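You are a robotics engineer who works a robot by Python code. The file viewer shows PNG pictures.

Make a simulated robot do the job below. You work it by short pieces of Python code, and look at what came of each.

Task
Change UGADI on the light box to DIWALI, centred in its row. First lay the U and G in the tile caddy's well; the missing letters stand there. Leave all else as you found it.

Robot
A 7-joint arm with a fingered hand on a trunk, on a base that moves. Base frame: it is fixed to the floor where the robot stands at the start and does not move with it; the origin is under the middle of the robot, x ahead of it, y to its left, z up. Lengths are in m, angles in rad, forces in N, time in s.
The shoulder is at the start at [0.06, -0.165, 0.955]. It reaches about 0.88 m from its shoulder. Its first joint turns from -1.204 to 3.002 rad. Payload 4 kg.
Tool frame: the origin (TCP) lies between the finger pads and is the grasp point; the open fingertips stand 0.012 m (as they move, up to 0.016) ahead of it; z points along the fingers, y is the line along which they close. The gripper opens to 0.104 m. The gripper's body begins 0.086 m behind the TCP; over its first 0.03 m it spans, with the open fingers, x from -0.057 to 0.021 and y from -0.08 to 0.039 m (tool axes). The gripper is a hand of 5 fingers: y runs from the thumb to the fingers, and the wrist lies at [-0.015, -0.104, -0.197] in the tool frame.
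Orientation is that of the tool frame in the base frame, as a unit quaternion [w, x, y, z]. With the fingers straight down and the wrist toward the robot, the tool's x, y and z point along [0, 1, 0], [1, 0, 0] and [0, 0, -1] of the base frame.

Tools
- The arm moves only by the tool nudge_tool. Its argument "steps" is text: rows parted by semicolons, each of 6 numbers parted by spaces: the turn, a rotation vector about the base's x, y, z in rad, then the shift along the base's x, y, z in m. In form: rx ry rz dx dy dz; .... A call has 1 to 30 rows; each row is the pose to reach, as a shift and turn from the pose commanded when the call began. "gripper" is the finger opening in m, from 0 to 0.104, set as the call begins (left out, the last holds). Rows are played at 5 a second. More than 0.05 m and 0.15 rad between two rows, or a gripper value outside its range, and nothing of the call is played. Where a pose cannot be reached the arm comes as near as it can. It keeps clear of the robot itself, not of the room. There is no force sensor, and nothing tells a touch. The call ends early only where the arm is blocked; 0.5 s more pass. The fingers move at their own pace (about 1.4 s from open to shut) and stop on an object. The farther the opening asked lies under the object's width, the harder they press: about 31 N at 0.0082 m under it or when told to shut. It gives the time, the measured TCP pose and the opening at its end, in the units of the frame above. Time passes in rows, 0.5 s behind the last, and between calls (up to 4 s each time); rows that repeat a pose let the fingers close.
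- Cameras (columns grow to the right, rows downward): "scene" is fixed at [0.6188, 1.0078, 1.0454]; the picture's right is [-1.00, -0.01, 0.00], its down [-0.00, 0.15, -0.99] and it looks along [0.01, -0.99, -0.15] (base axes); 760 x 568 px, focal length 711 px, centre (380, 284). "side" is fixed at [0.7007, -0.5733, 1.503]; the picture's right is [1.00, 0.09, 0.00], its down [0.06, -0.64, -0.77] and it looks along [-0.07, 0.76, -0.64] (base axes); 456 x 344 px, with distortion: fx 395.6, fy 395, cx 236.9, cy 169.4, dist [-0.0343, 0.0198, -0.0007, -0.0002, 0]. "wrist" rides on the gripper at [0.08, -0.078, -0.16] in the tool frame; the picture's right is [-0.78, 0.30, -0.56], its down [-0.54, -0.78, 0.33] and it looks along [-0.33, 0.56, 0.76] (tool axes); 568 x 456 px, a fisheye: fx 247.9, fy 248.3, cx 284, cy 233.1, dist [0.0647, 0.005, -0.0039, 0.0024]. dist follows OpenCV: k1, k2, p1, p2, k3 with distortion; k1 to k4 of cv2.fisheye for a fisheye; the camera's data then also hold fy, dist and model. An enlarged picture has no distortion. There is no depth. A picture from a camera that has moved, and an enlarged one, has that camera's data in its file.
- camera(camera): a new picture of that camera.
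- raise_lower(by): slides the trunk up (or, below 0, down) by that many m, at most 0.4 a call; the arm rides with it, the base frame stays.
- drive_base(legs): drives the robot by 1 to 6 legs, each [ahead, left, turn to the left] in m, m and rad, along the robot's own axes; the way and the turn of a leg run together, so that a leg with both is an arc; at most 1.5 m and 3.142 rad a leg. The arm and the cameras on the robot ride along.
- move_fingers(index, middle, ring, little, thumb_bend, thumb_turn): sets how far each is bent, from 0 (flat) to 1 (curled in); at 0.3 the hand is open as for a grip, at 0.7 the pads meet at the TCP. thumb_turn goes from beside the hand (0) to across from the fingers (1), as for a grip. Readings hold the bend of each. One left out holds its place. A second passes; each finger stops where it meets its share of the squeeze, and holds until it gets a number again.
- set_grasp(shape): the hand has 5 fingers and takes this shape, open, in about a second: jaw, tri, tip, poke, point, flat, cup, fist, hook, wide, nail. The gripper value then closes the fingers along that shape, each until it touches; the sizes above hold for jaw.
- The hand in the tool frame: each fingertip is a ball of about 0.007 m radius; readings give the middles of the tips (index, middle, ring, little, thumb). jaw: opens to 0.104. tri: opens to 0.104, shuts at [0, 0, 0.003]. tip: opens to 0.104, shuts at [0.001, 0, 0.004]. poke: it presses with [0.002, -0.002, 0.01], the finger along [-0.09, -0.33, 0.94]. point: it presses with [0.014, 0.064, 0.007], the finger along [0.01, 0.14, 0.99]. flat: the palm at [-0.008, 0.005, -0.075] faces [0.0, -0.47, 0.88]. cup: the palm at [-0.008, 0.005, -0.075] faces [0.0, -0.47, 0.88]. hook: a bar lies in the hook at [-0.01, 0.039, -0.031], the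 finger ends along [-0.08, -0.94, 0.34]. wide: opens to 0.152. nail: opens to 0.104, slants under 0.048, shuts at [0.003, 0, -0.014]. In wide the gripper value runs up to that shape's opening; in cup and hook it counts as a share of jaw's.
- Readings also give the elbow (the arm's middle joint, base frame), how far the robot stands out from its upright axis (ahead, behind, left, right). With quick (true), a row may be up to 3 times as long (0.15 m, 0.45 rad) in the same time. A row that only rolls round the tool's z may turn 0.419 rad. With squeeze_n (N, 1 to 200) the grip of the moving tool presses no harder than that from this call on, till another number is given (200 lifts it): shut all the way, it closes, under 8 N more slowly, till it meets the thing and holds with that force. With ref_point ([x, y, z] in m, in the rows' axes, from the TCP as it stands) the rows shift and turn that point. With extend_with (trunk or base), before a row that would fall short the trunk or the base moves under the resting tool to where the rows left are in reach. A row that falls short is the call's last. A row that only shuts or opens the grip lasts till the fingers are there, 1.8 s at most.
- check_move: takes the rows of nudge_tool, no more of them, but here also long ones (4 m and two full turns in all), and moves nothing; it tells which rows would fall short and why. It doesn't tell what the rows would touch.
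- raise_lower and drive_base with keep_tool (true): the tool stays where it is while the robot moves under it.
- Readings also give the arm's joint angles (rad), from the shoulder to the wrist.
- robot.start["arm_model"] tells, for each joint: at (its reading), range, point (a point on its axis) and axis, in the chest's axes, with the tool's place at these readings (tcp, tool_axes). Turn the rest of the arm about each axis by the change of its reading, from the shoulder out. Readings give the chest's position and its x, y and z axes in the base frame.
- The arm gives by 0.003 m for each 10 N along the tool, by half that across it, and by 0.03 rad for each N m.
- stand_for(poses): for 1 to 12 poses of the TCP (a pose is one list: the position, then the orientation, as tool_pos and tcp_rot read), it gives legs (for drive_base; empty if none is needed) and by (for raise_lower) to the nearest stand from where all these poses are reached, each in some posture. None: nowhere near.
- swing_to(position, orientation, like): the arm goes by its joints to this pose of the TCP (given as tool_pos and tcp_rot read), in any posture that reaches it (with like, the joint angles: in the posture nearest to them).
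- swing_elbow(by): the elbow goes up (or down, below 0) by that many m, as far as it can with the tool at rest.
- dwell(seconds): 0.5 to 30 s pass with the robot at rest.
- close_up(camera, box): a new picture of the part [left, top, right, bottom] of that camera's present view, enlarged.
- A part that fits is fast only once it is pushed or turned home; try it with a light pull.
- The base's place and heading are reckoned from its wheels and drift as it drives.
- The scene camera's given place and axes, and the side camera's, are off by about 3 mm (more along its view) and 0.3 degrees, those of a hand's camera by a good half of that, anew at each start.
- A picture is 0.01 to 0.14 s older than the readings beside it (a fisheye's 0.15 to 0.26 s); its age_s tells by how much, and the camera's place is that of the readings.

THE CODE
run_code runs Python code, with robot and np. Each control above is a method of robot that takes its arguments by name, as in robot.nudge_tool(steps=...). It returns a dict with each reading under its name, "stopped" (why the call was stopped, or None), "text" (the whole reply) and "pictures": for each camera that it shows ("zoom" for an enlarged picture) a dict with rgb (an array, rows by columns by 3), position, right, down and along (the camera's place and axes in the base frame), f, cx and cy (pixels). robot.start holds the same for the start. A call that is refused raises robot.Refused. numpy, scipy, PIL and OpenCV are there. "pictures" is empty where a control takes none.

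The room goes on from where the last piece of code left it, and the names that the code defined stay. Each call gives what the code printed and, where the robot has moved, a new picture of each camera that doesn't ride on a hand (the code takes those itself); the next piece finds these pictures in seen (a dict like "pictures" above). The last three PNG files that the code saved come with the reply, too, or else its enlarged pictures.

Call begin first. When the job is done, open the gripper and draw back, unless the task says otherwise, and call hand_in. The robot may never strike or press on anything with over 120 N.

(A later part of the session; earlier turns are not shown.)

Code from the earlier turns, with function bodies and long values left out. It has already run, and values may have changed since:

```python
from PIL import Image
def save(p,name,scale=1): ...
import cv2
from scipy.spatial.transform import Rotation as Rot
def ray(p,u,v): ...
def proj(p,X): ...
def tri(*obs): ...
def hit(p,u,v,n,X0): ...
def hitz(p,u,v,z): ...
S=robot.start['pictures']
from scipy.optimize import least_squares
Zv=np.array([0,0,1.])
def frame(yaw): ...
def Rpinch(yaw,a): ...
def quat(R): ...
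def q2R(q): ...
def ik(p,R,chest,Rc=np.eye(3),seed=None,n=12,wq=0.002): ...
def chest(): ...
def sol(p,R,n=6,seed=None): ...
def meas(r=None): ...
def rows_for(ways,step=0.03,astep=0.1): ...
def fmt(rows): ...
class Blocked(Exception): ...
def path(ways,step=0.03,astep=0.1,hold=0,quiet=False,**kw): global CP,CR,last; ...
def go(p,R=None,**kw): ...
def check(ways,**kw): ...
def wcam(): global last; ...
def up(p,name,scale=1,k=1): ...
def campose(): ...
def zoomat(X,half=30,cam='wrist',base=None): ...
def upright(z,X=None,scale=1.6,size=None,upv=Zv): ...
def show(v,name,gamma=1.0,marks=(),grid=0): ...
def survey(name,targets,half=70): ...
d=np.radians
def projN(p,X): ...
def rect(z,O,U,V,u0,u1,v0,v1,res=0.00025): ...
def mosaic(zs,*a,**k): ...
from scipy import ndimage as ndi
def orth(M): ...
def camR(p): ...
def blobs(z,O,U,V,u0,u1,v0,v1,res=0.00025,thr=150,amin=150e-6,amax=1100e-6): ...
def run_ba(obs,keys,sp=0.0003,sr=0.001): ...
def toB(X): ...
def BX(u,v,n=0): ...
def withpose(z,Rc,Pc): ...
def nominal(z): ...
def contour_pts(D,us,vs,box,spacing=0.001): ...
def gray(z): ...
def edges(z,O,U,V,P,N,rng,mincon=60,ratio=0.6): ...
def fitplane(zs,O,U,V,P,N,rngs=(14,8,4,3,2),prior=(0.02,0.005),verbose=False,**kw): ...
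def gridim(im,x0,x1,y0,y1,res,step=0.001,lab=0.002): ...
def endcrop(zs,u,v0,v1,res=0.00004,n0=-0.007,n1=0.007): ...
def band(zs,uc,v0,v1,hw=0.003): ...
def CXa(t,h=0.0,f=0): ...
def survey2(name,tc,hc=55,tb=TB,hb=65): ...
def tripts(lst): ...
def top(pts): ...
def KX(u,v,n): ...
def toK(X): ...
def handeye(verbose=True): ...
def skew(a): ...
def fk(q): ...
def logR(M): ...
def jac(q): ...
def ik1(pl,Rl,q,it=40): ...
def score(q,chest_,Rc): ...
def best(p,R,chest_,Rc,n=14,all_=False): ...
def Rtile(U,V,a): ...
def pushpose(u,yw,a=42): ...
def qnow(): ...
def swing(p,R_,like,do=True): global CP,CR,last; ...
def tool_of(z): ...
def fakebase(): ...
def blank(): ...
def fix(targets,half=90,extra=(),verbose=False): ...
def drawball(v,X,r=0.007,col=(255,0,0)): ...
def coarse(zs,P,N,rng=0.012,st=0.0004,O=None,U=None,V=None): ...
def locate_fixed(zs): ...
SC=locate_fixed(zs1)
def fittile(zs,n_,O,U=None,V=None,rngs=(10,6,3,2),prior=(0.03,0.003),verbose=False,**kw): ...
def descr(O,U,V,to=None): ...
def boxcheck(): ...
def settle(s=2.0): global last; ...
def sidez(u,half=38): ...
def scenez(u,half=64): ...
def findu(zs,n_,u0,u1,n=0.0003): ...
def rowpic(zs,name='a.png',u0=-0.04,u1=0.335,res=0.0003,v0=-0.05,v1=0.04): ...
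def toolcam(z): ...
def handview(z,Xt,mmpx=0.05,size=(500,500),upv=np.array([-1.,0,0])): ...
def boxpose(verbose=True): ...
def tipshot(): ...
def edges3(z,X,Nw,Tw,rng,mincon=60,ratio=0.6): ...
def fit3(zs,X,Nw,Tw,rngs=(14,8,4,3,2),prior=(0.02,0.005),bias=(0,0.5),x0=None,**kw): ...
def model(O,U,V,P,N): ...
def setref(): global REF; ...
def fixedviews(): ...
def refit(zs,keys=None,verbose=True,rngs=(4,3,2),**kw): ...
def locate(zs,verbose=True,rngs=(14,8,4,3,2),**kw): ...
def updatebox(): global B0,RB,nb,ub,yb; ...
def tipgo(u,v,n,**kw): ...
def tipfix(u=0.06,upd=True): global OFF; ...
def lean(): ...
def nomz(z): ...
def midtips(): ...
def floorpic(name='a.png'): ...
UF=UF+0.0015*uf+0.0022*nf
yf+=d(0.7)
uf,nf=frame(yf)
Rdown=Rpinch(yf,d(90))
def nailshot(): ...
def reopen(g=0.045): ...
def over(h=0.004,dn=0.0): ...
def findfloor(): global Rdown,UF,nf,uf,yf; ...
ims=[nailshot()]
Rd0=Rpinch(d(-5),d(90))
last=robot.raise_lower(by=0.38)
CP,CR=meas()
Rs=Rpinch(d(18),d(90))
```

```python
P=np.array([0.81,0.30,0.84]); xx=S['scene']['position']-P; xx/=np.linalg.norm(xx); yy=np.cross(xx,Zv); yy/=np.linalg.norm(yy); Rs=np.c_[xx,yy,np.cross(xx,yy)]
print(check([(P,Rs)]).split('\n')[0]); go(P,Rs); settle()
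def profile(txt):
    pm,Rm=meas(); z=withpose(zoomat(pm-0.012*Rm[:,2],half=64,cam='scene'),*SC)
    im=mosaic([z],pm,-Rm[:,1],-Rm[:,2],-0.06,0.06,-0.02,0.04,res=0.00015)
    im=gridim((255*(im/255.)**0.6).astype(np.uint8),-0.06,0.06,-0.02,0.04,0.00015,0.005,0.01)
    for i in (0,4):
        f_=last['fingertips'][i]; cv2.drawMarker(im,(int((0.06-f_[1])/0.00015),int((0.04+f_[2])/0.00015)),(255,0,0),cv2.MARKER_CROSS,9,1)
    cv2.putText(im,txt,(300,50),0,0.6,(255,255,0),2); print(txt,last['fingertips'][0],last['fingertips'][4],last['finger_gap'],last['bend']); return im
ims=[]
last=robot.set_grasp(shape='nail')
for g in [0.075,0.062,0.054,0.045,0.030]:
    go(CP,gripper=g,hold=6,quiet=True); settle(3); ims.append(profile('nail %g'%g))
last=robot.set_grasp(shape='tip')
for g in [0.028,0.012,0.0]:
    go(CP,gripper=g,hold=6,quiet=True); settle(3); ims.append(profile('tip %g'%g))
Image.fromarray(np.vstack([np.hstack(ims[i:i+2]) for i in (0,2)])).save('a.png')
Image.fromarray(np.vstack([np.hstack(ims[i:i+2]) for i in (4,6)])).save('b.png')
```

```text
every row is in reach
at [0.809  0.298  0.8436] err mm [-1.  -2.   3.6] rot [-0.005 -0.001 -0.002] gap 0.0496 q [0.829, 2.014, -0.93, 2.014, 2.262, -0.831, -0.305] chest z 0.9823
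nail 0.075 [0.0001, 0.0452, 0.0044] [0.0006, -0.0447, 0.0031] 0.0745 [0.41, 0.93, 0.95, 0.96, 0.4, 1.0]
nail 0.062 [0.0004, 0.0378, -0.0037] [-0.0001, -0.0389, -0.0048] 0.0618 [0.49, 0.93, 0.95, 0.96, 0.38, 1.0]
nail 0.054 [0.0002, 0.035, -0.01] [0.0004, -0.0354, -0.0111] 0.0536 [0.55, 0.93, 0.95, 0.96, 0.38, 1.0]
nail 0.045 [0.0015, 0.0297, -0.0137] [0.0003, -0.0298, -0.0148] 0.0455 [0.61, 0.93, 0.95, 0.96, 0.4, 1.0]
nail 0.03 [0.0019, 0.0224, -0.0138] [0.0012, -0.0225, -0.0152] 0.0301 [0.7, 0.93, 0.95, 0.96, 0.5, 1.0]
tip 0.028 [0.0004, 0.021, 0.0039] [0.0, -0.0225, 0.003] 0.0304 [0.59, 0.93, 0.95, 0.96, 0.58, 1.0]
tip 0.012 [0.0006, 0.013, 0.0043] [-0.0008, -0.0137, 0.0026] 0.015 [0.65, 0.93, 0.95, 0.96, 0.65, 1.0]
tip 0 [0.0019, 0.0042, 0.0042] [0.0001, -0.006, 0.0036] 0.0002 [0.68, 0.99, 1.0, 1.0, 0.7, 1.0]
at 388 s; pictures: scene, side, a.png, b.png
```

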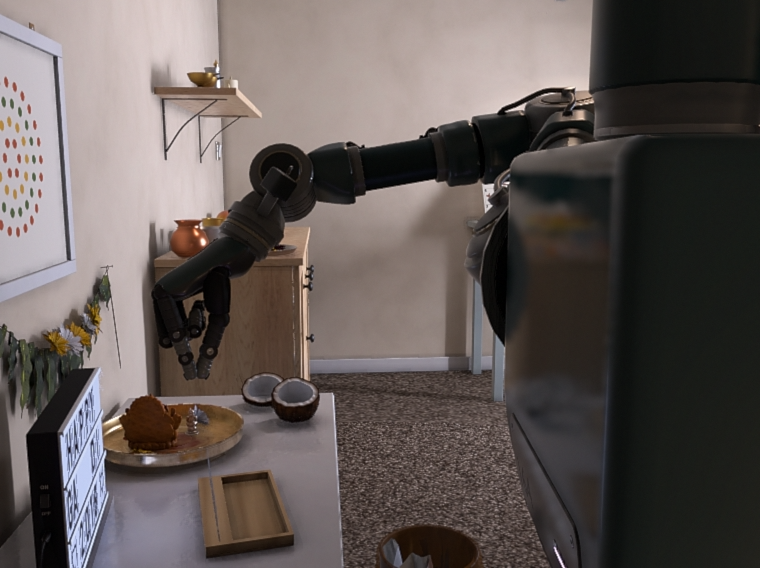

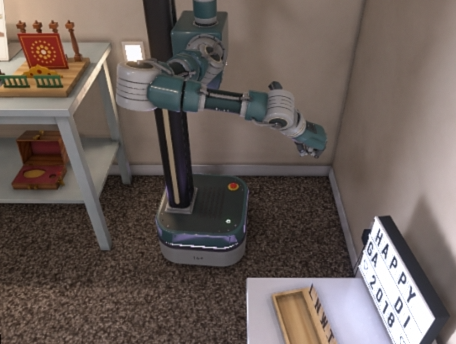

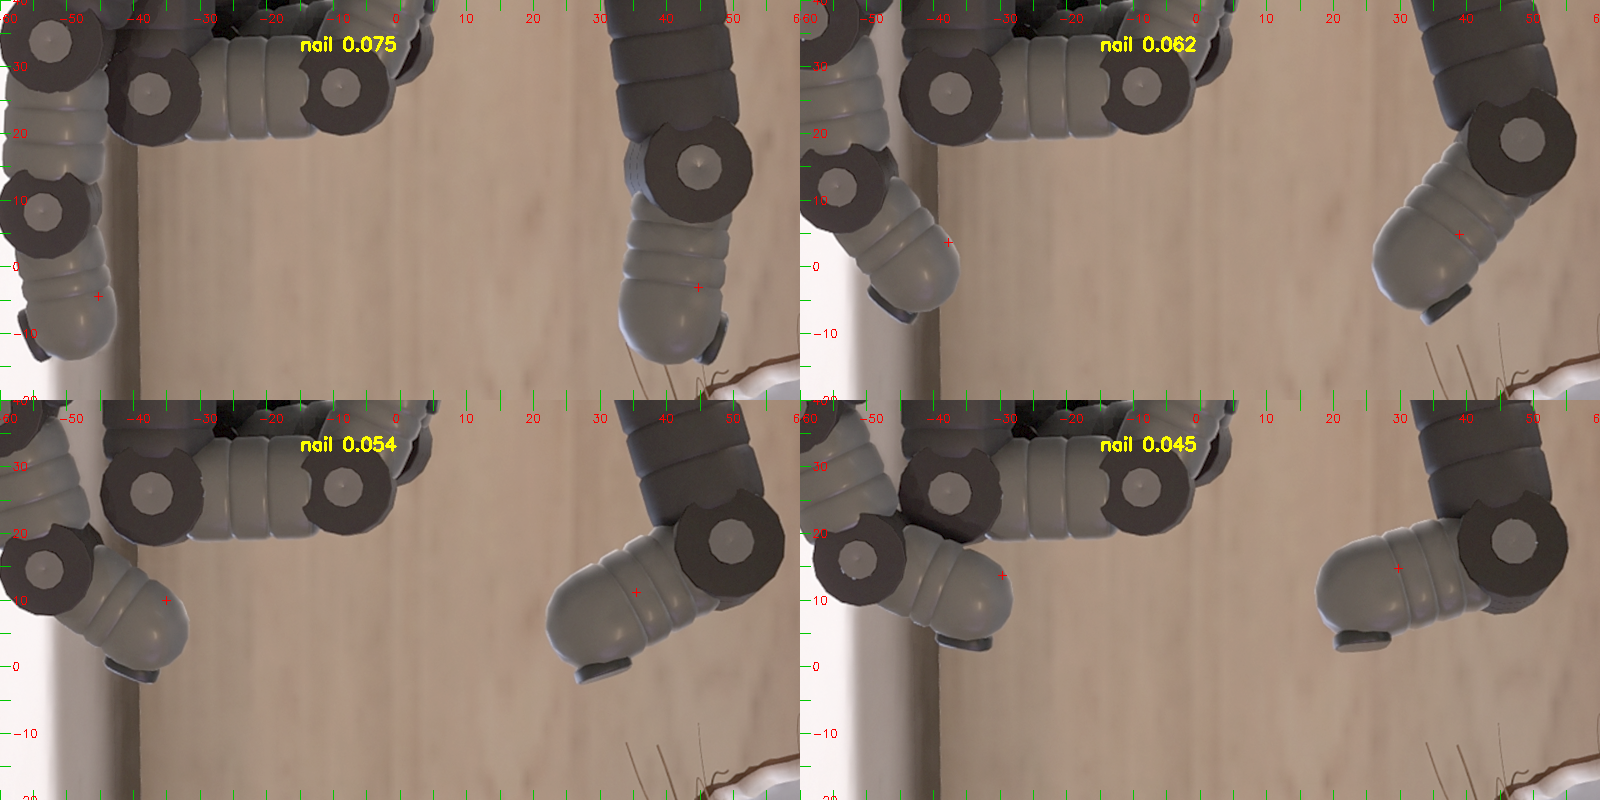

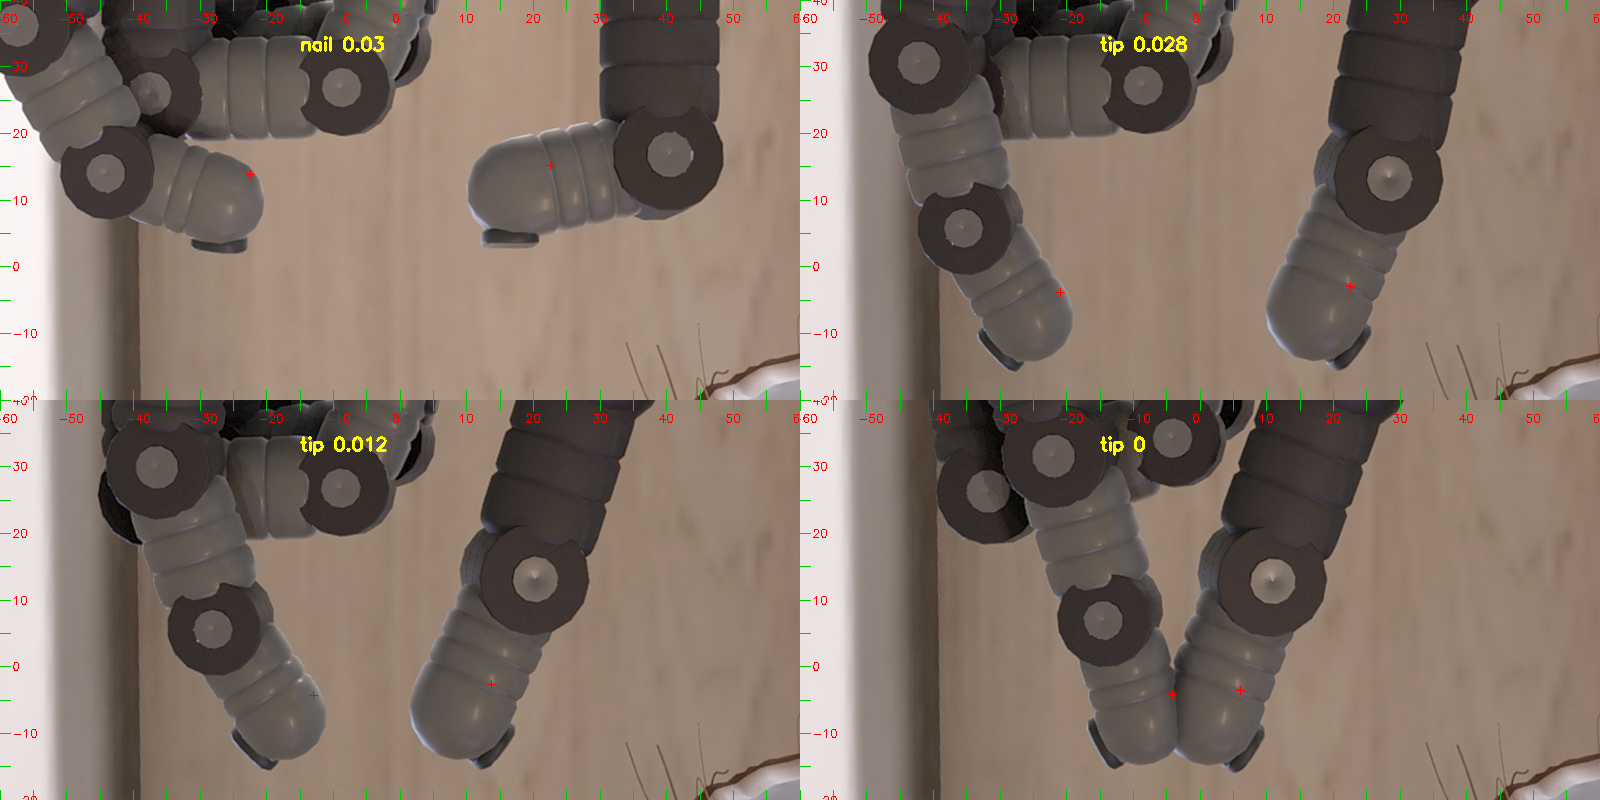

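```python
last=robot.set_grasp(shape='nail')
go([0.88,0.28,0.84],Rpinch(d(18),d(90)),gripper=0.040,quiet=True)
go([0.92,0.50,0.84],Rd0); print(last['elbow'])
c,Rc=chest()
print(best(CP,CR,c,Rc,all_=True)[:2])
```

```text
at [0.9219 0.5003 0.8389] err mm [ 1.9  0.3 -1.1] rot [-0.003  0.    -0.005] gap 0.0406 q [0.958, 0.918, -0.639, 2.25, 0.901, -1.822, 0.983] chest z 0.9827
[0.682, 0.258, 0.8725]
[(np.float64(0.2596862276642016), array([-0.5765,  2.2356,  0.5903,  2.2536,  1.252 , -0.9491,  1.4202])), (np.float64(0.259468258756562), array([ 1.0872,  1.0163, -0.8027,  2.2538,  0.9787, -1.7175,  1.0489]))]
at 394 s; pictures: scene, side
```

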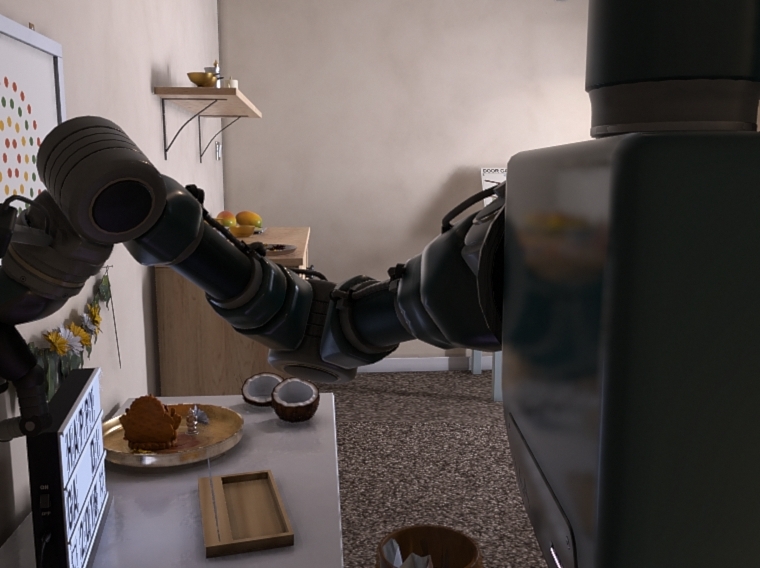

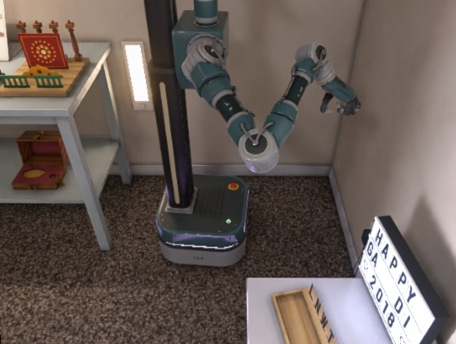

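```python
last=robot.raise_lower(by=-0.38); CP,CR=meas()
path([([0.93,0.50,0.33],Rd0),([0.94,0.46,0.18],None),([0.99,0.39,0.10],None)]); print(last['elbow'])
go(UF+0.04*Zv-0.02*nf+0.015*uf,Rdown,quiet=True); settle(); findfloor()
def over(h=0.004,dn=0.0,tilt=-1.0):
    mt=midtips(); R_=Rdown@Rot.from_rotvec([d(tilt),0,0]).as_matrix()
    p=UF-R_@[mt[0],mt[1],-0.005]; go(np.r_[p[:2],h]-0.001*uf+dn*nf,R_,step=0.01,quiet=True)
go(CP,gripper=0.036,hold=4,quiet=True); settle(3); over(0.003); settle(); floorpic('b.png')
go(np.r_[CP[:2],-0.0075],step=0.003,quiet=True); ims=[nailshot()]
go(CP,gripper=0.0,squeeze_n=3,hold=8,quiet=True); ims.append(nailshot())
go(CP,gripper=0.0,squeeze_n=1.5,hold=4,quiet=True); ims.append(nailshot())
for dz in [0.004,0.008,0.008]:
    go(CP+dz*Zv,quiet=True); ims.append(nailshot())
Image.fromarray(np.vstack([np.hstack(ims[:3]),np.hstack(ims[3:])])).save('a.png')
```

```text
at [0.9892 0.3908 0.0975] err mm [-0.8  0.8 -2.5] rot [-0.001  0.001 -0.002] gap 0.0406 q [0.44, 0.883, -0.869, 1.496, 0.469, -0.752, 0.815] chest z 0.6058
[0.6048, 0.2683, 0.4079]
tile at [-0.5 -0.3] turn -0.1 width 33.88
tips [array([ 0.8, 24.4, 16.8]), array([  1.7, -25.7,  16.8])] 0.0364 [0.67, 0.93, 0.95, 0.96, 0.46, 1.0]
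z -7.1 cmd -7.5 [0.0019, 0.0245, -0.014] [0.0013, -0.0256, -0.0149] 0.0365
z -7.4 cmd -7.5 [0.0026, 0.0213, -0.0153] [0.0021, -0.023, -0.0154] 0.0305
z -6.6 cmd -7.5 [0.0026, 0.0213, -0.0153] [0.0014, -0.023, -0.015] 0.0305
z -5.8 cmd -3.5 [0.0022, 0.02, -0.0143] [0.0019, -0.0223, -0.0154] 0.0286
z 2.9 cmd 4.5 [0.0037, 0.0079, -0.0139] [0.002, -0.0127, -0.0151] 0.007
z 10.3 cmd 12.5 [0.0039, 0.0046, -0.0129] [0.0016, -0.0079, -0.0147] 0.0
at 421 s; pictures: scene, side, b.png, a.png
```

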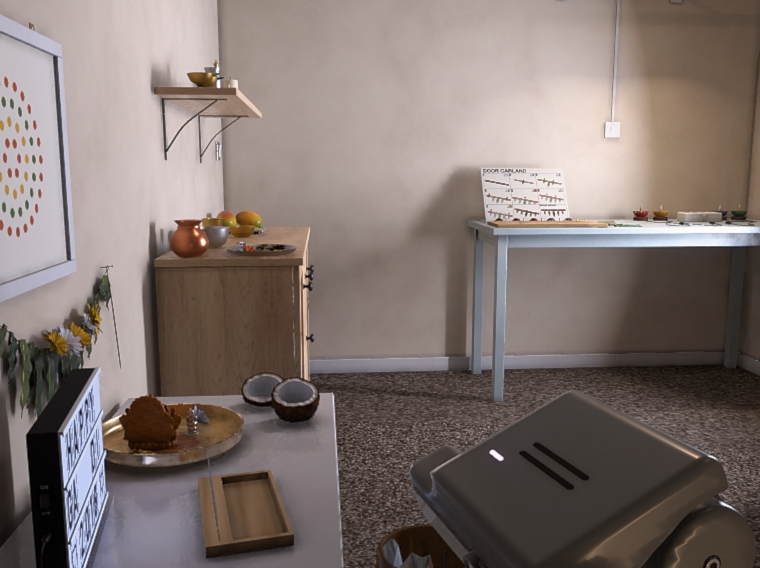

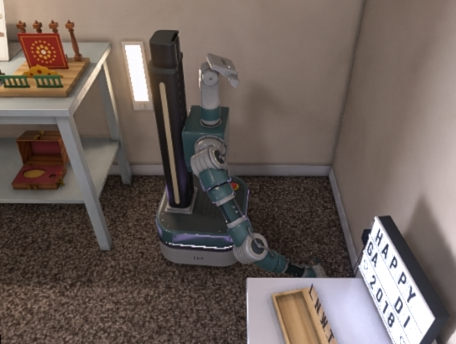

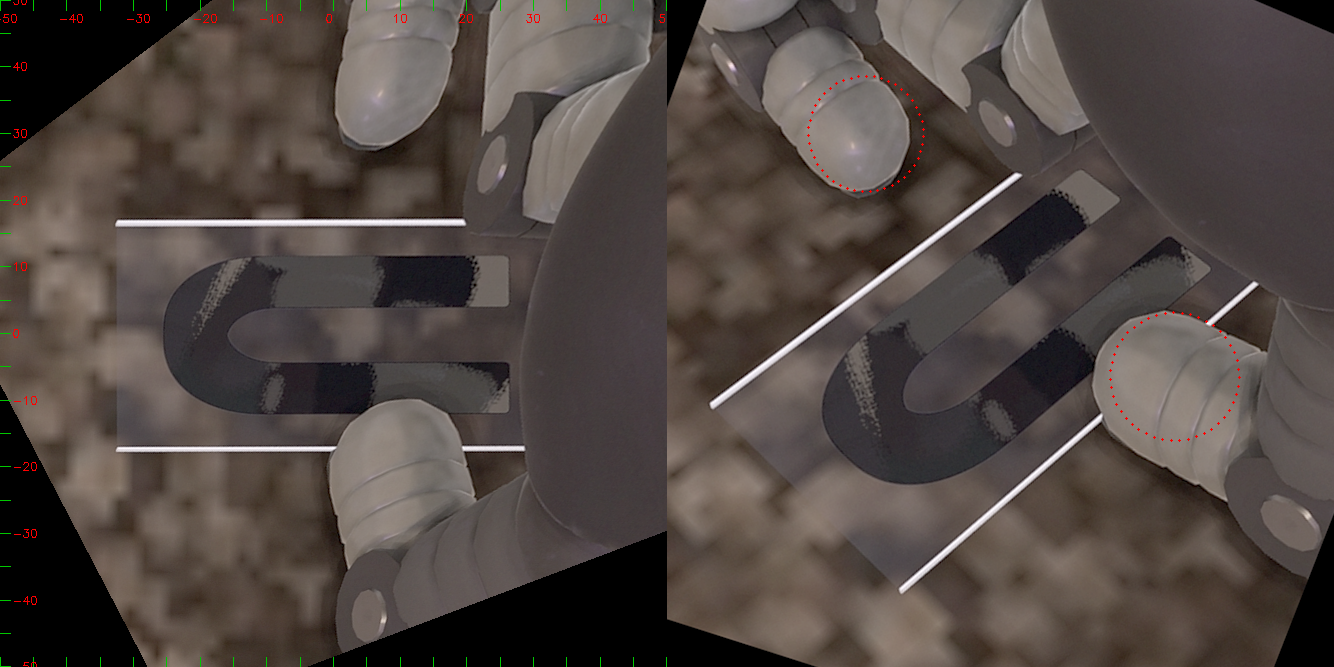

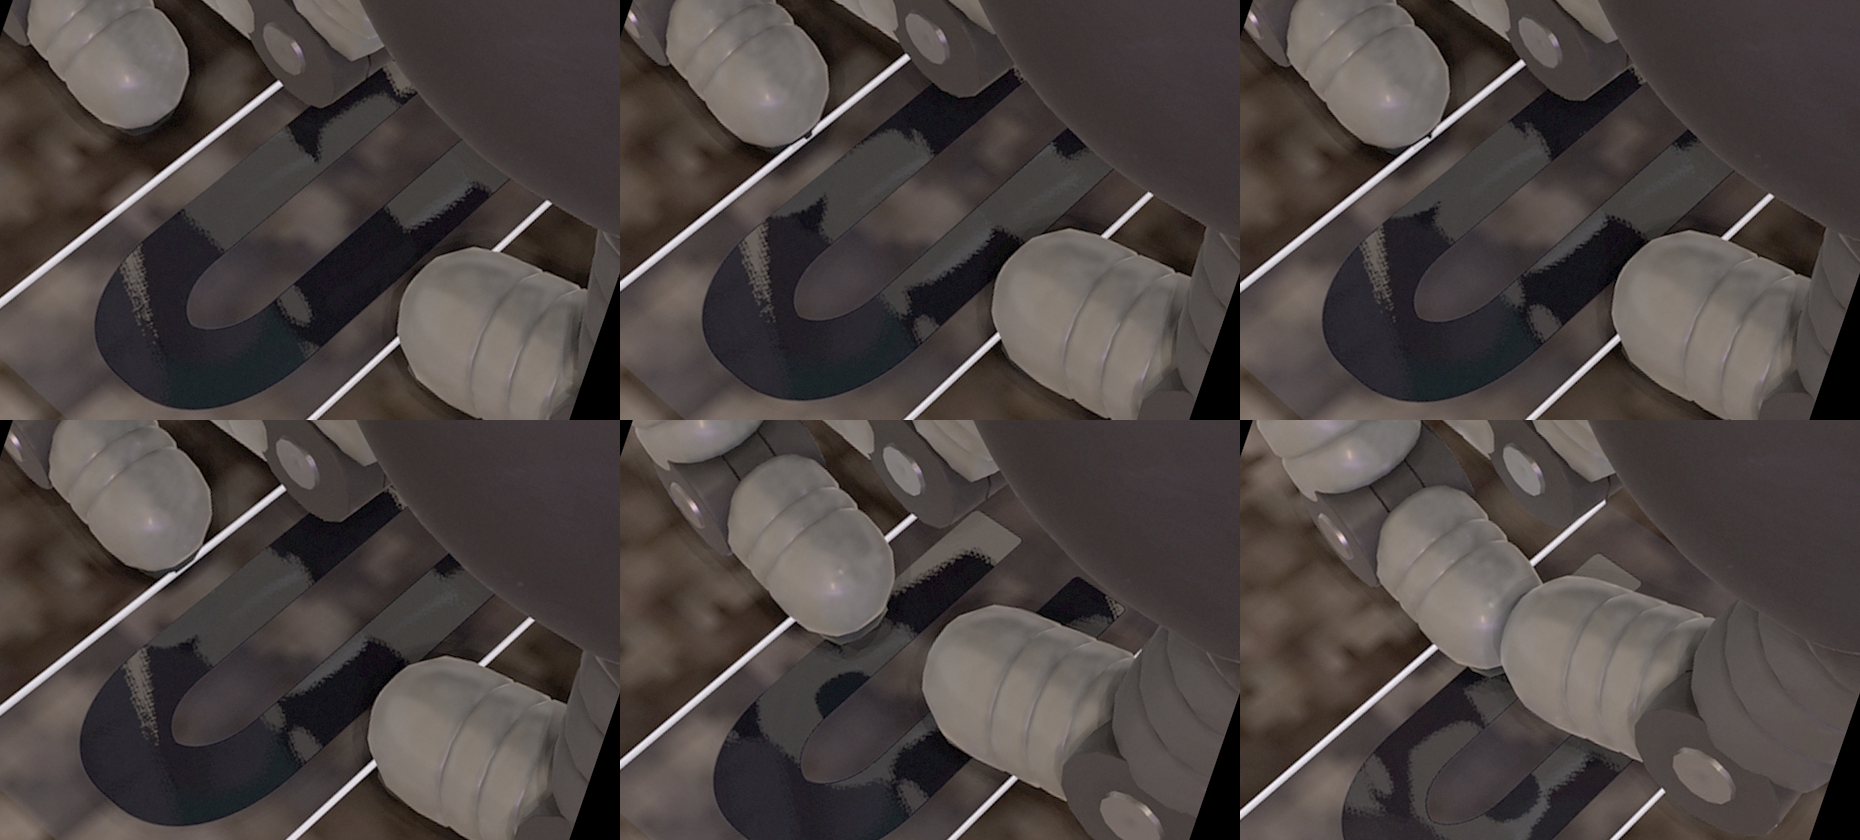

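```python
go(CP+0.03*Zv,step=0.01,quiet=True); last=robot.set_grasp(shape='tip'); go(CP,gripper=0.04,hold=4,quiet=True)
go(UF+0.06*Zv-0.03*nf+0.04*uf,Rdown,quiet=True); settle(); findfloor()
FO=UF.copy(); FU,FNn=frame(yf); FR=0.0003; FS=0.13
zs=[nomz(zoomat(FO+a*FU+b*FNn,half=70,base=fakebase())) for a,b in [(-0.03,0.02),(-0.05,-0.05),(0.02,0.04)]]
def floorgray(zs):
    im=mosaic(zs,FO,FU,FNn,-FS,FS,-FS,FS,res=FR).astype(np.float32).mean(2); return im
FREF=floorgray(zs)
def floorfix(zs,verbose=False):
    for it in range(2):
        g=floorgray(zs); pts=[];h=20;s=12 if it==0 else 4
        for y in range(h+s,g.shape[0]-h-s,30):
            for x in range(h+s,g.shape[1]-h-s,30):
                T=FREF[y-h:y+h,x-h:x+h]; W_=g[y-h-s:y+h+s,x-h-s:x+h+s]
                if T.min()<1 or W_.min()<1 or T.std()<5: continue
                m=cv2.matchTemplate(W_,T,cv2.TM_CCOEFF_NORMED); j,i=np.unravel_index(m.argmax(),m.shape)
                if m[j,i]<0.9 or min(i,j)==0 or max(i,j)==2*s: continue
                dx=0.5*(m[j,i-1]-m[j,i+1])/(m[j,i-1]-2*m[j,i]+m[j,i+1]); dy=0.5*(m[j-1,i]-m[j+1,i])/(m[j-1,i]-2*m[j,i]+m[j+1,i])
                pts.append((x,y,x+i-s+dx,y+j-s+dy))
        pts=np.array(pts); w3=lambda x,y: FO+(-FS+x[:,None]*FR)*FU+(FS-y[:,None]*FR)*FNn
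        Xr=w3(pts[:,0],pts[:,1]); Xo=w3(pts[:,2],pts[:,3]); Rc=camR(zs[0]);Pc=zs[0]['position']
        D=(Xo-Pc)@Rc; D/=np.linalg.norm(D,axis=1)[:,None]
        def f(x):
            c=(Xr-Pc-x[3:])@(Rot.from_rotvec(x[:3]).as_matrix()@Rc); c/=np.linalg.norm(c,axis=1)[:,None]; return np.r_[((c-D)/0.0003).ravel(),x[:3]/0.003]
        r=least_squares(f,np.zeros(6),x_scale=1e-3,loss='cauchy')
        zs=[withpose(z,Rot.from_rotvec(r.x[:3]).as_matrix()@Rc,Pc+r.x[3:]) for z in zs]
    if verbose: print('floor pts',len(pts),'med',np.median(np.abs(r.fun)).round(2))
    return zs
def floortool(verbose=False):
    zs=floorfix([nomz(zoomat(UF-0.03*uf,half=90,base=fakebase()))],verbose); p,Rt=tool_of(zs[0]); return p,Rt,zs
go(CP,gripper=0.019,hold=4,quiet=True); settle(4); print(last['fingertips'][0],last['fingertips'][4],last['finger_gap'])
for h in [0.03,0.02,0.018]:
    over(h,tilt=0); settle(); p,Rt,zs=floortool(True); print(h,((p-CP)*1e3).round(2),((meas()[0]-CP)*1e3).round(1),(logR(Rt@CR.T)*1e3).round(1))
findfloor(); floorpic('a.png')
```

```text
tile at [-1.3  3. ] turn 2.1 width 34.10
[0.0001, 0.0177, 0.0036] [-0.0005, -0.0186, 0.0027] 0.0184
floor pts 190 med 0.2
0.03 [-0.86  0.51 -1.48] [-1.6  2.  -2.8] [-4.1 -4.3  1.7]
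floor pts 168 med 0.19
0.02 [ 0.41  0.1  -0.93] [ 0.4  1.5 -1.6] [-4.1 -4.1  1.7]
floor pts 172 med 0.19
0.018 [-0.23 -0.29 -0.99] [-1.7 -0.2 -2.2] [-4.1 -4.   1.6]
tile at [-0.7 -0.5] turn -0.3 width 33.96
tips [array([-1. , 18.2, 13. ]), array([ -0.2, -18.1,  13.8])] 0.0184 [0.62, 0.93, 0.95, 0.96, 0.63, 1.0]
at 443 s; pictures: scene, side, a.png
```

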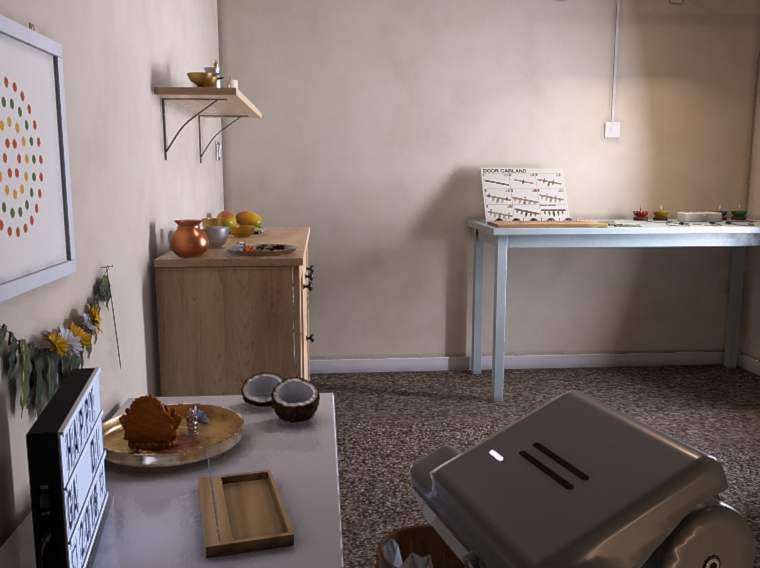

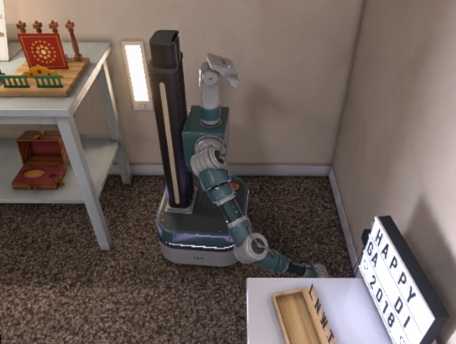

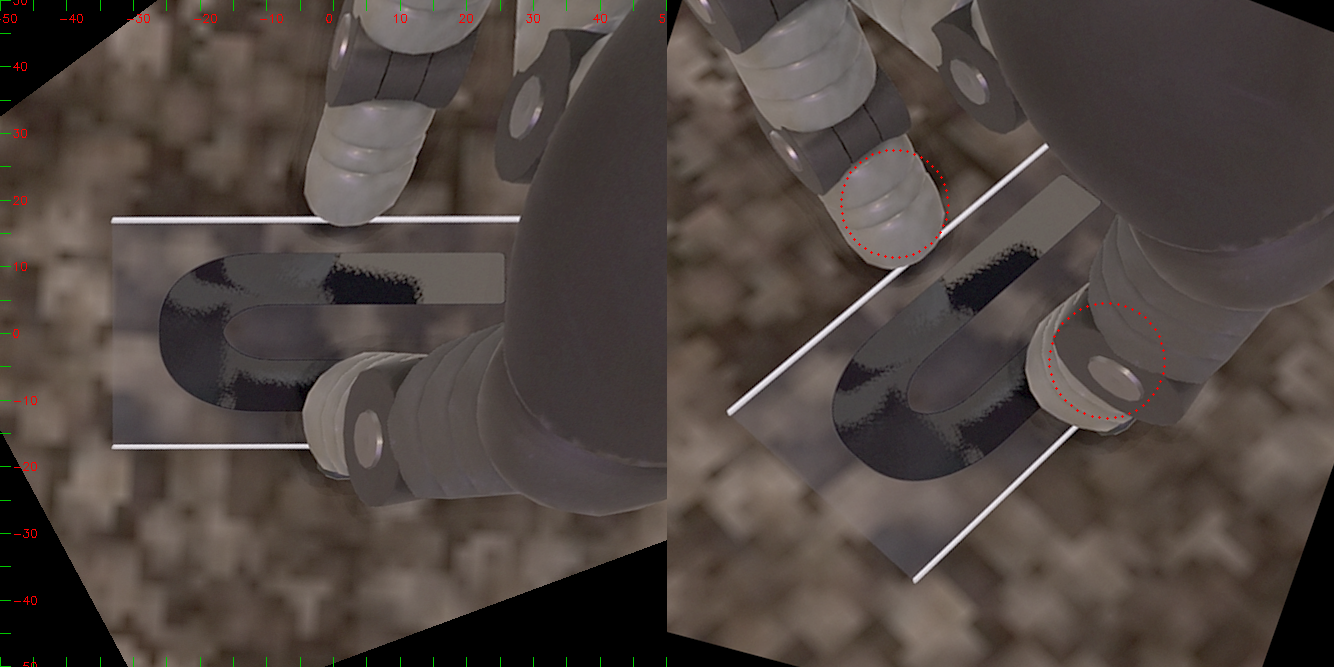

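```python
go(np.r_[CP[:2],0.0155],step=0.002,quiet=True)
def down(zs_):
    for z_ in zs_:
        go(np.r_[CP[:2],z_],quiet=True); settle(1.2); p,Rt,_=floortool()
        print('cmd %.1f true'%(z_*1e3),((p-UF)@np.c_[uf,nf,Zv]*1e3).round(2),(logR(Rt@CR.T)@CR*1e3).round(1),last['fingertips'][0],last['fingertips'][4],last['finger_gap'])
down([0.015,0.0145,0.014,0.0135,0.013,0.0125,0.012,0.0115])
Image.fromarray(nailshot()).save('a.png')
```

```text
cmd 15.0 true [-0.25  0.62 15.2 ] [-3.5 -4.6 -1.7] [0.0001, 0.0177, 0.0036] [-0.0005, -0.0186, 0.0027] 0.0184
cmd 14.5 true [-0.32  0.63 15.18] [-3.5 -4.5 -1.8] [0.0001, 0.0177, 0.0036] [-0.0005, -0.0186, 0.0027] 0.0184
cmd 14.0 true [ 0.12  0.92 14.09] [-3.3 -4.7 -1.6] [0.0001, 0.0177, 0.0036] [-0.0005, -0.0186, 0.0027] 0.0184
cmd 13.5 true [ 0.05  0.95 14.07] [-3.4 -4.6 -1.7] [0.0001, 0.0177, 0.0036] [-0.0005, -0.0186, 0.0027] 0.0184
cmd 13.0 true [ 0.42  1.28 13.54] [-3.  -4.  -1.8] [0.0001, 0.0168, 0.0045] [-0.0001, -0.0164, 0.0035] 0.0197
cmd 12.5 true [ 0.6   1.48 13.57] [-4.3 -4.2 -1.4] [-0.0009, 0.0156, 0.0042] [-0.0001, -0.0164, 0.0035] 0.0182
cmd 12.0 true [ 0.08  1.04 13.25] [-4.5 -3.9 -1. ] [-0.0009, 0.0156, 0.0042] [0.0003, -0.0184, 0.0026] 0.0203
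cmd 11.5 true [ 0.22  0.91 13.33] [-2.2 -3.5 -1.6] [-0.0009, 0.0156, 0.0042] [0.0003, -0.0184, 0.0026] 0.0207
z 11.6 cmd 11.5 [-0.0009, 0.0156, 0.0042] [0.0003, -0.0184, 0.0026] 0.0207
at 457 s; pictures: scene, side, a.png
```

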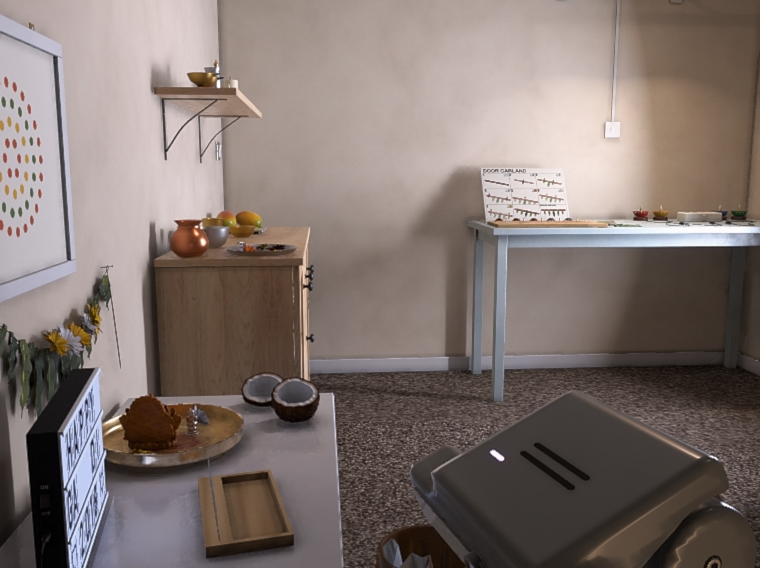

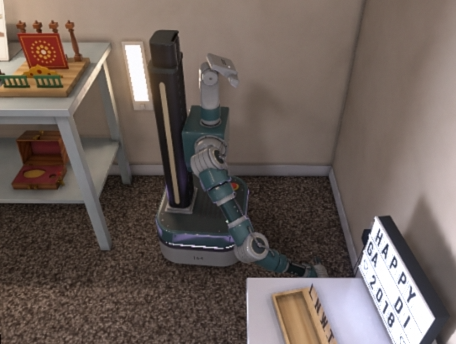

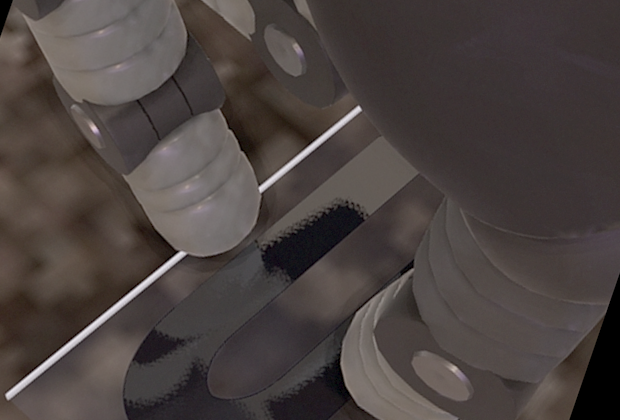

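```python
go(np.r_[CP[:2],0.0125],quiet=True)
go(CP,gripper=0.0,squeeze_n=1.5,hold=8,quiet=True); ims=[nailshot()]
for dz in [0.0008,0.0008,0.001,0.003,0.008]:
    go(CP+dz*Zv,step=0.001,quiet=True); settle(0.8); ims.append(nailshot()); print('   true z %.2f'%(floortool()[0][2]*1e3))
Image.fromarray(np.vstack([np.hstack(ims[:3]),np.hstack(ims[3:])])).save('a.png')
```

```text
z 12.4 cmd 12.5 [0.001, 0.0128, 0.0037] [-0.0002, -0.0141, 0.0015] 0.0148
z 12.4 cmd 13.3 [0.0011, 0.0114, 0.0038] [-0.0002, -0.0141, 0.0015] 0.0143
   true z 13.67
z 12.8 cmd 14.1 [0.0018, 0.0044, 0.0051] [0.0007, -0.0088, 0.0027] 0.0
   true z 14.65
z 15.1 cmd 15.1 [0.0021, 0.0049, 0.0037] [0.0007, -0.0088, 0.0027] 0.0
   true z 15.64
z 16.7 cmd 18.1 [0.0021, 0.0049, 0.0037] [0.0007, -0.0088, 0.0027] 0.0
   true z 18.25
z 25.0 cmd 26.1 [0.0021, 0.0049, 0.0037] [0.0007, -0.0088, 0.0027] 0.0
   true z 26.74
at 468 s; pictures: scene, side, a.png
```

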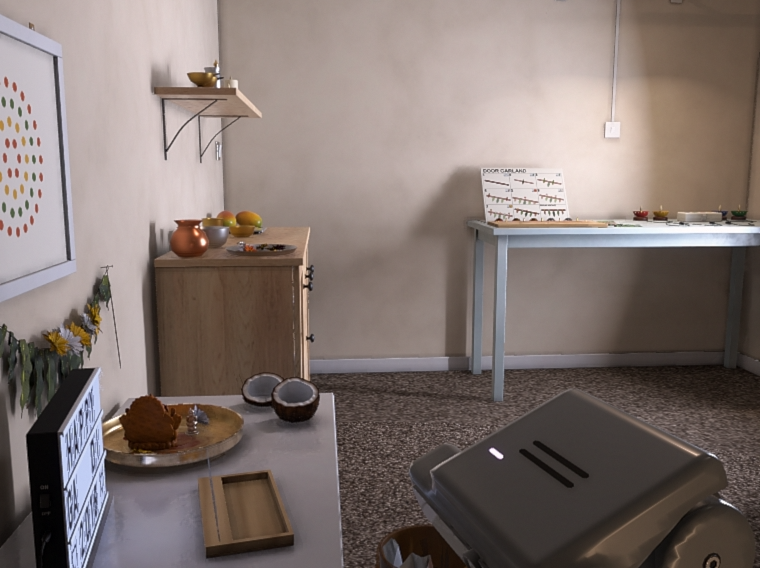

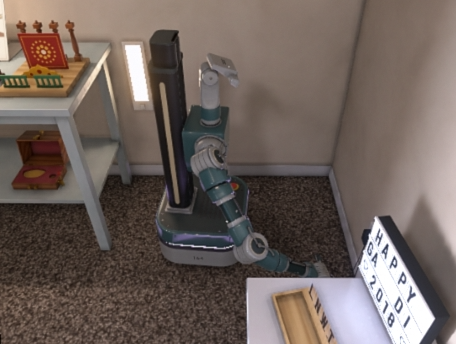

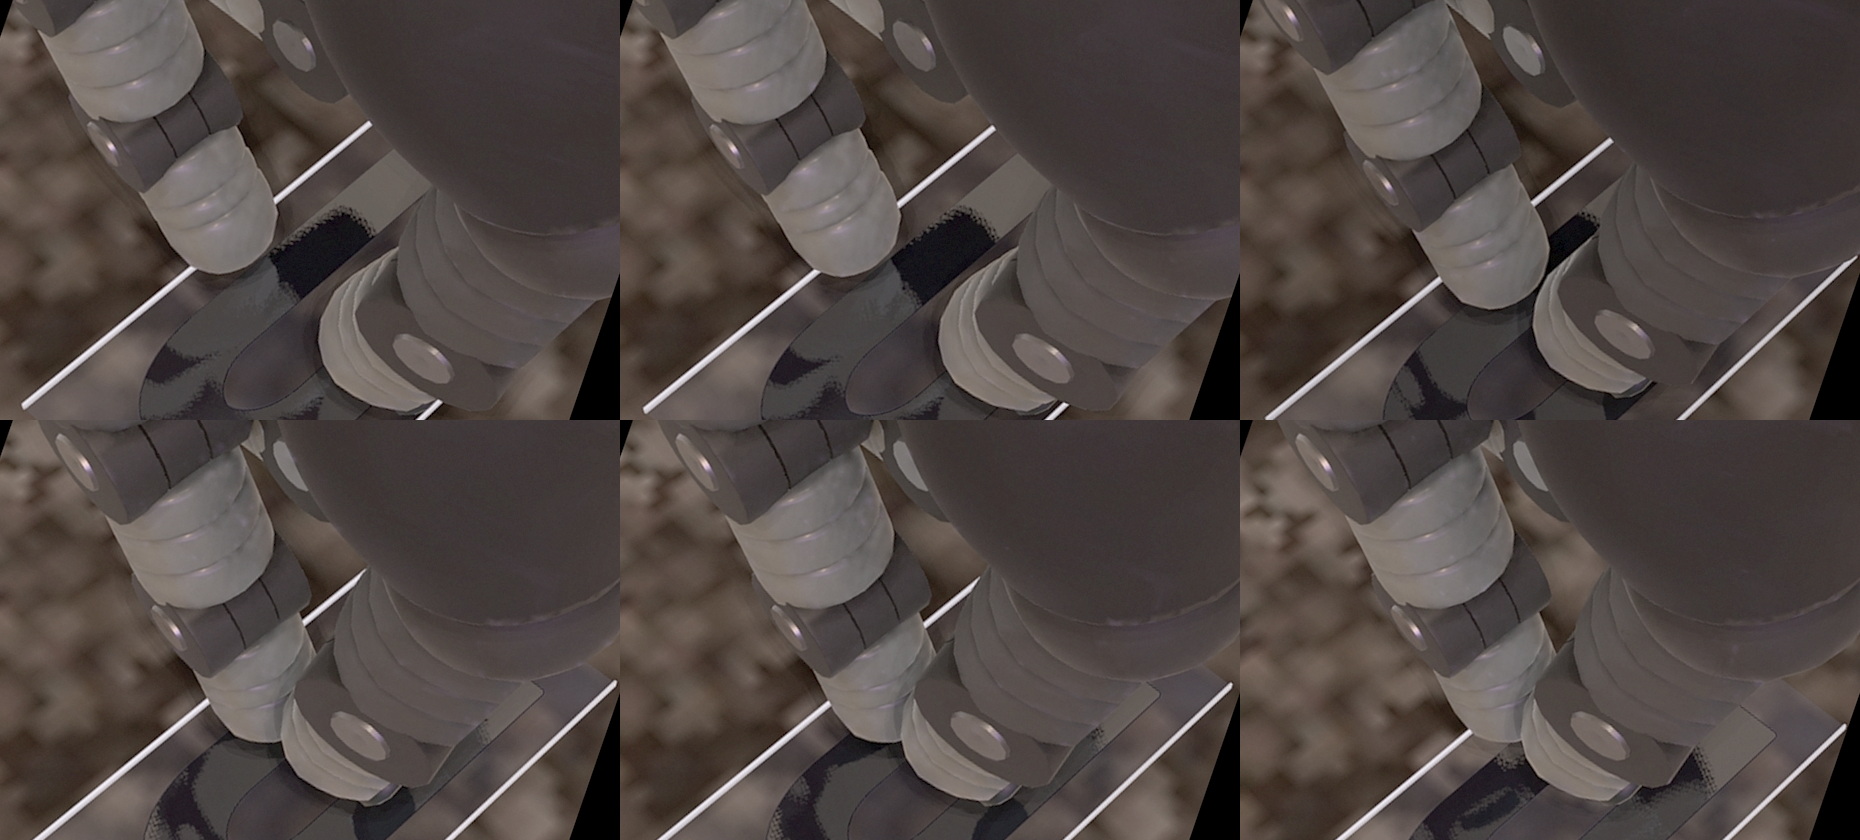

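```python
def prep(shape,g,h,tilt=0):
    global last
    go(np.r_[CP[:2],max(CP[2],0.035)],step=0.01,quiet=True)
    if last['shape']!=shape: last=robot.set_grasp(shape=shape)
    go(CP,gripper=0.04,hold=3,quiet=True,squeeze_n=5); settle(0.6); findfloor()
    go(CP,gripper=g,hold=3,quiet=True); settle(3); over(h,tilt=tilt); settle(1.5); findfloor(); over(h,tilt=tilt)
prep('tip',0.019,0.019)
go(np.r_[CP[:2],0.0125],step=0.002,quiet=True)
go(CP,gripper=0.0,squeeze_n=2,hold=10,quiet=True); ims=[nailshot()]; print('   true z %.2f'%(floortool()[0][2]*1e3))
go(np.r_[CP[:2],0.008],step=0.001,quiet=True); settle(0.8); ims.append(nailshot()); print('   true z %.2f'%(floortool()[0][2]*1e3))
go(CP,gripper=0.0,squeeze_n=1.2,hold=2,quiet=True)
go(np.r_[CP[:2],0.024],step=0.008,quiet=True); ims.append(nailshot())
Image.fromarray(np.hstack(ims)).save('a.png')
```

```text
tile at [ 0.4 -2.2] turn -0.5 width 33.91
tile at [-0.5  0.7] turn 0.1 width 33.91
z 12.4 cmd 12.5 [0.0011, 0.0104, 0.0035] [-0.0007, -0.0122, 0.0022] 0.0124
   true z 13.83
z 12.0 cmd 8.0 [0.0011, 0.0104, 0.0035] [-0.0007, -0.0122, 0.0022] 0.0127
   true z 13.53
z 23.4 cmd 24.0 [0.0014, 0.0107, 0.004] [0.0, -0.0108, 0.0029] 0.0068
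at 488 s; pictures: scene, side, a.png
```

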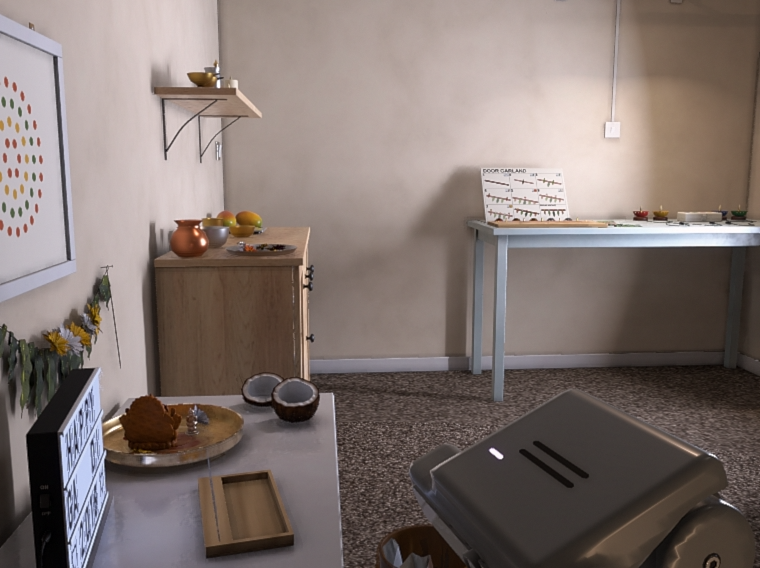

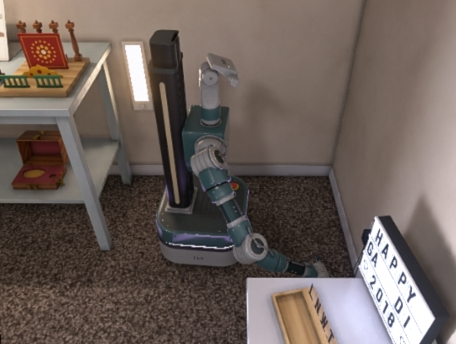

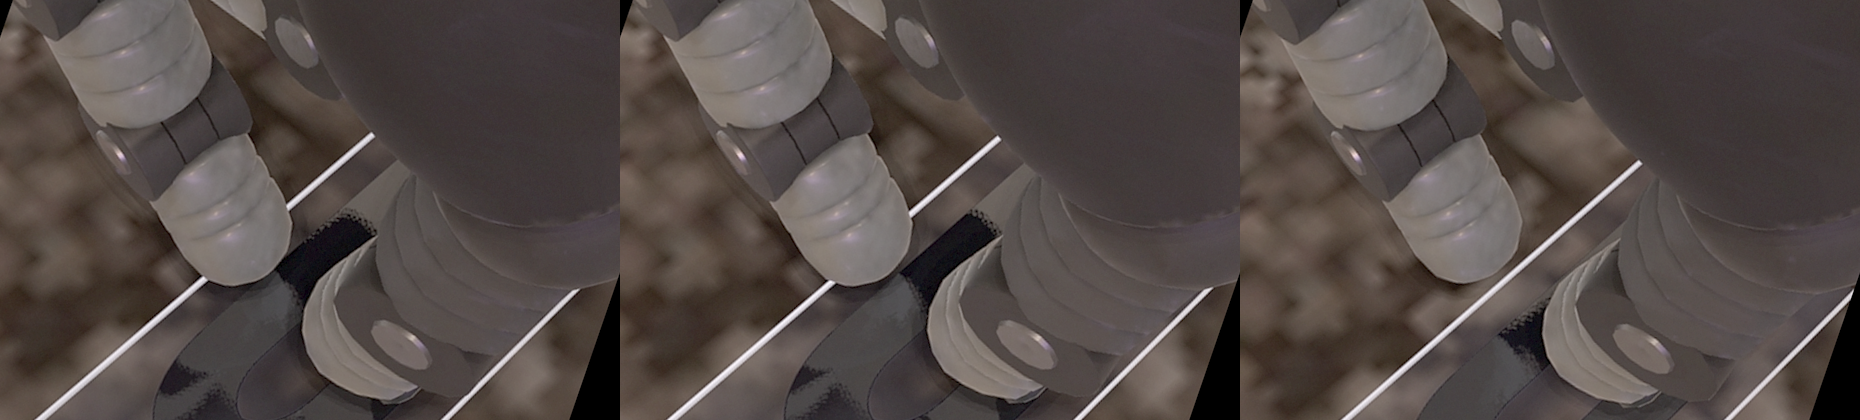

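```python
def rock(deg):
    c=np.array([0,0,-0.005]); R2=CR@Rot.from_rotvec([d(deg),0,0]).as_matrix(); go(CP+CR@c-R2@c,R2,quiet=True,astep=0.01)
def tz():
    p,Rt,_=floortool(); print('   true z %.2f tilt %.2f'%(p[2]*1e3,np.degrees(np.arcsin(-Rt[2,1]))))
def attempt(tilt,sq=1.5,press=-0.0075,lifts=(0.002,0.002,0.004),rk=0):
    prep('nail',0.036,0.002,tilt)
    go(np.r_[CP[:2],press],step=0.002,quiet=True)
    go(CP,gripper=0.0,squeeze_n=3,hold=8,quiet=True); ims=[nailshot()]; tz()
    go(CP,gripper=0.0,squeeze_n=sq,hold=2,quiet=True)
    if rk: rock(rk)
    for dz in lifts:
        go(CP+dz*Zv,step=0.002,quiet=True); settle(1); ims.append(nailshot()); tz()
    return ims
ims=attempt(1.0)
Image.fromarray(np.vstack([np.hstack(ims[:2]),np.hstack(ims[2:])])).save('a.png')
```

```text
tile at [ 0.8 -3.6] turn 0.8 width 33.99
tile at [-1.9 -0. ] turn -0.1 width 33.76
z -6.8 cmd -7.5 [0.002, 0.0219, -0.0145] [0.002, -0.0234, -0.0151] 0.0302
   true z -5.59 tilt 0.76
z -5.3 cmd -5.5 [0.003, 0.0158, -0.0129] [0.0022, -0.0174, -0.0148] 0.0205
   true z -3.92 tilt 0.81
z -4.3 cmd -3.5 [0.0043, 0.0038, -0.0145] [0.0033, -0.0078, -0.0152] 0.0001
   true z -2.70 tilt 0.84
z -1.9 cmd 0.5 [0.0043, 0.0038, -0.0145] [0.0033, -0.0078, -0.0152] 0.0001
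   true z 0.14 tilt 0.85
at 511 s; pictures: scene, side, a.png
```

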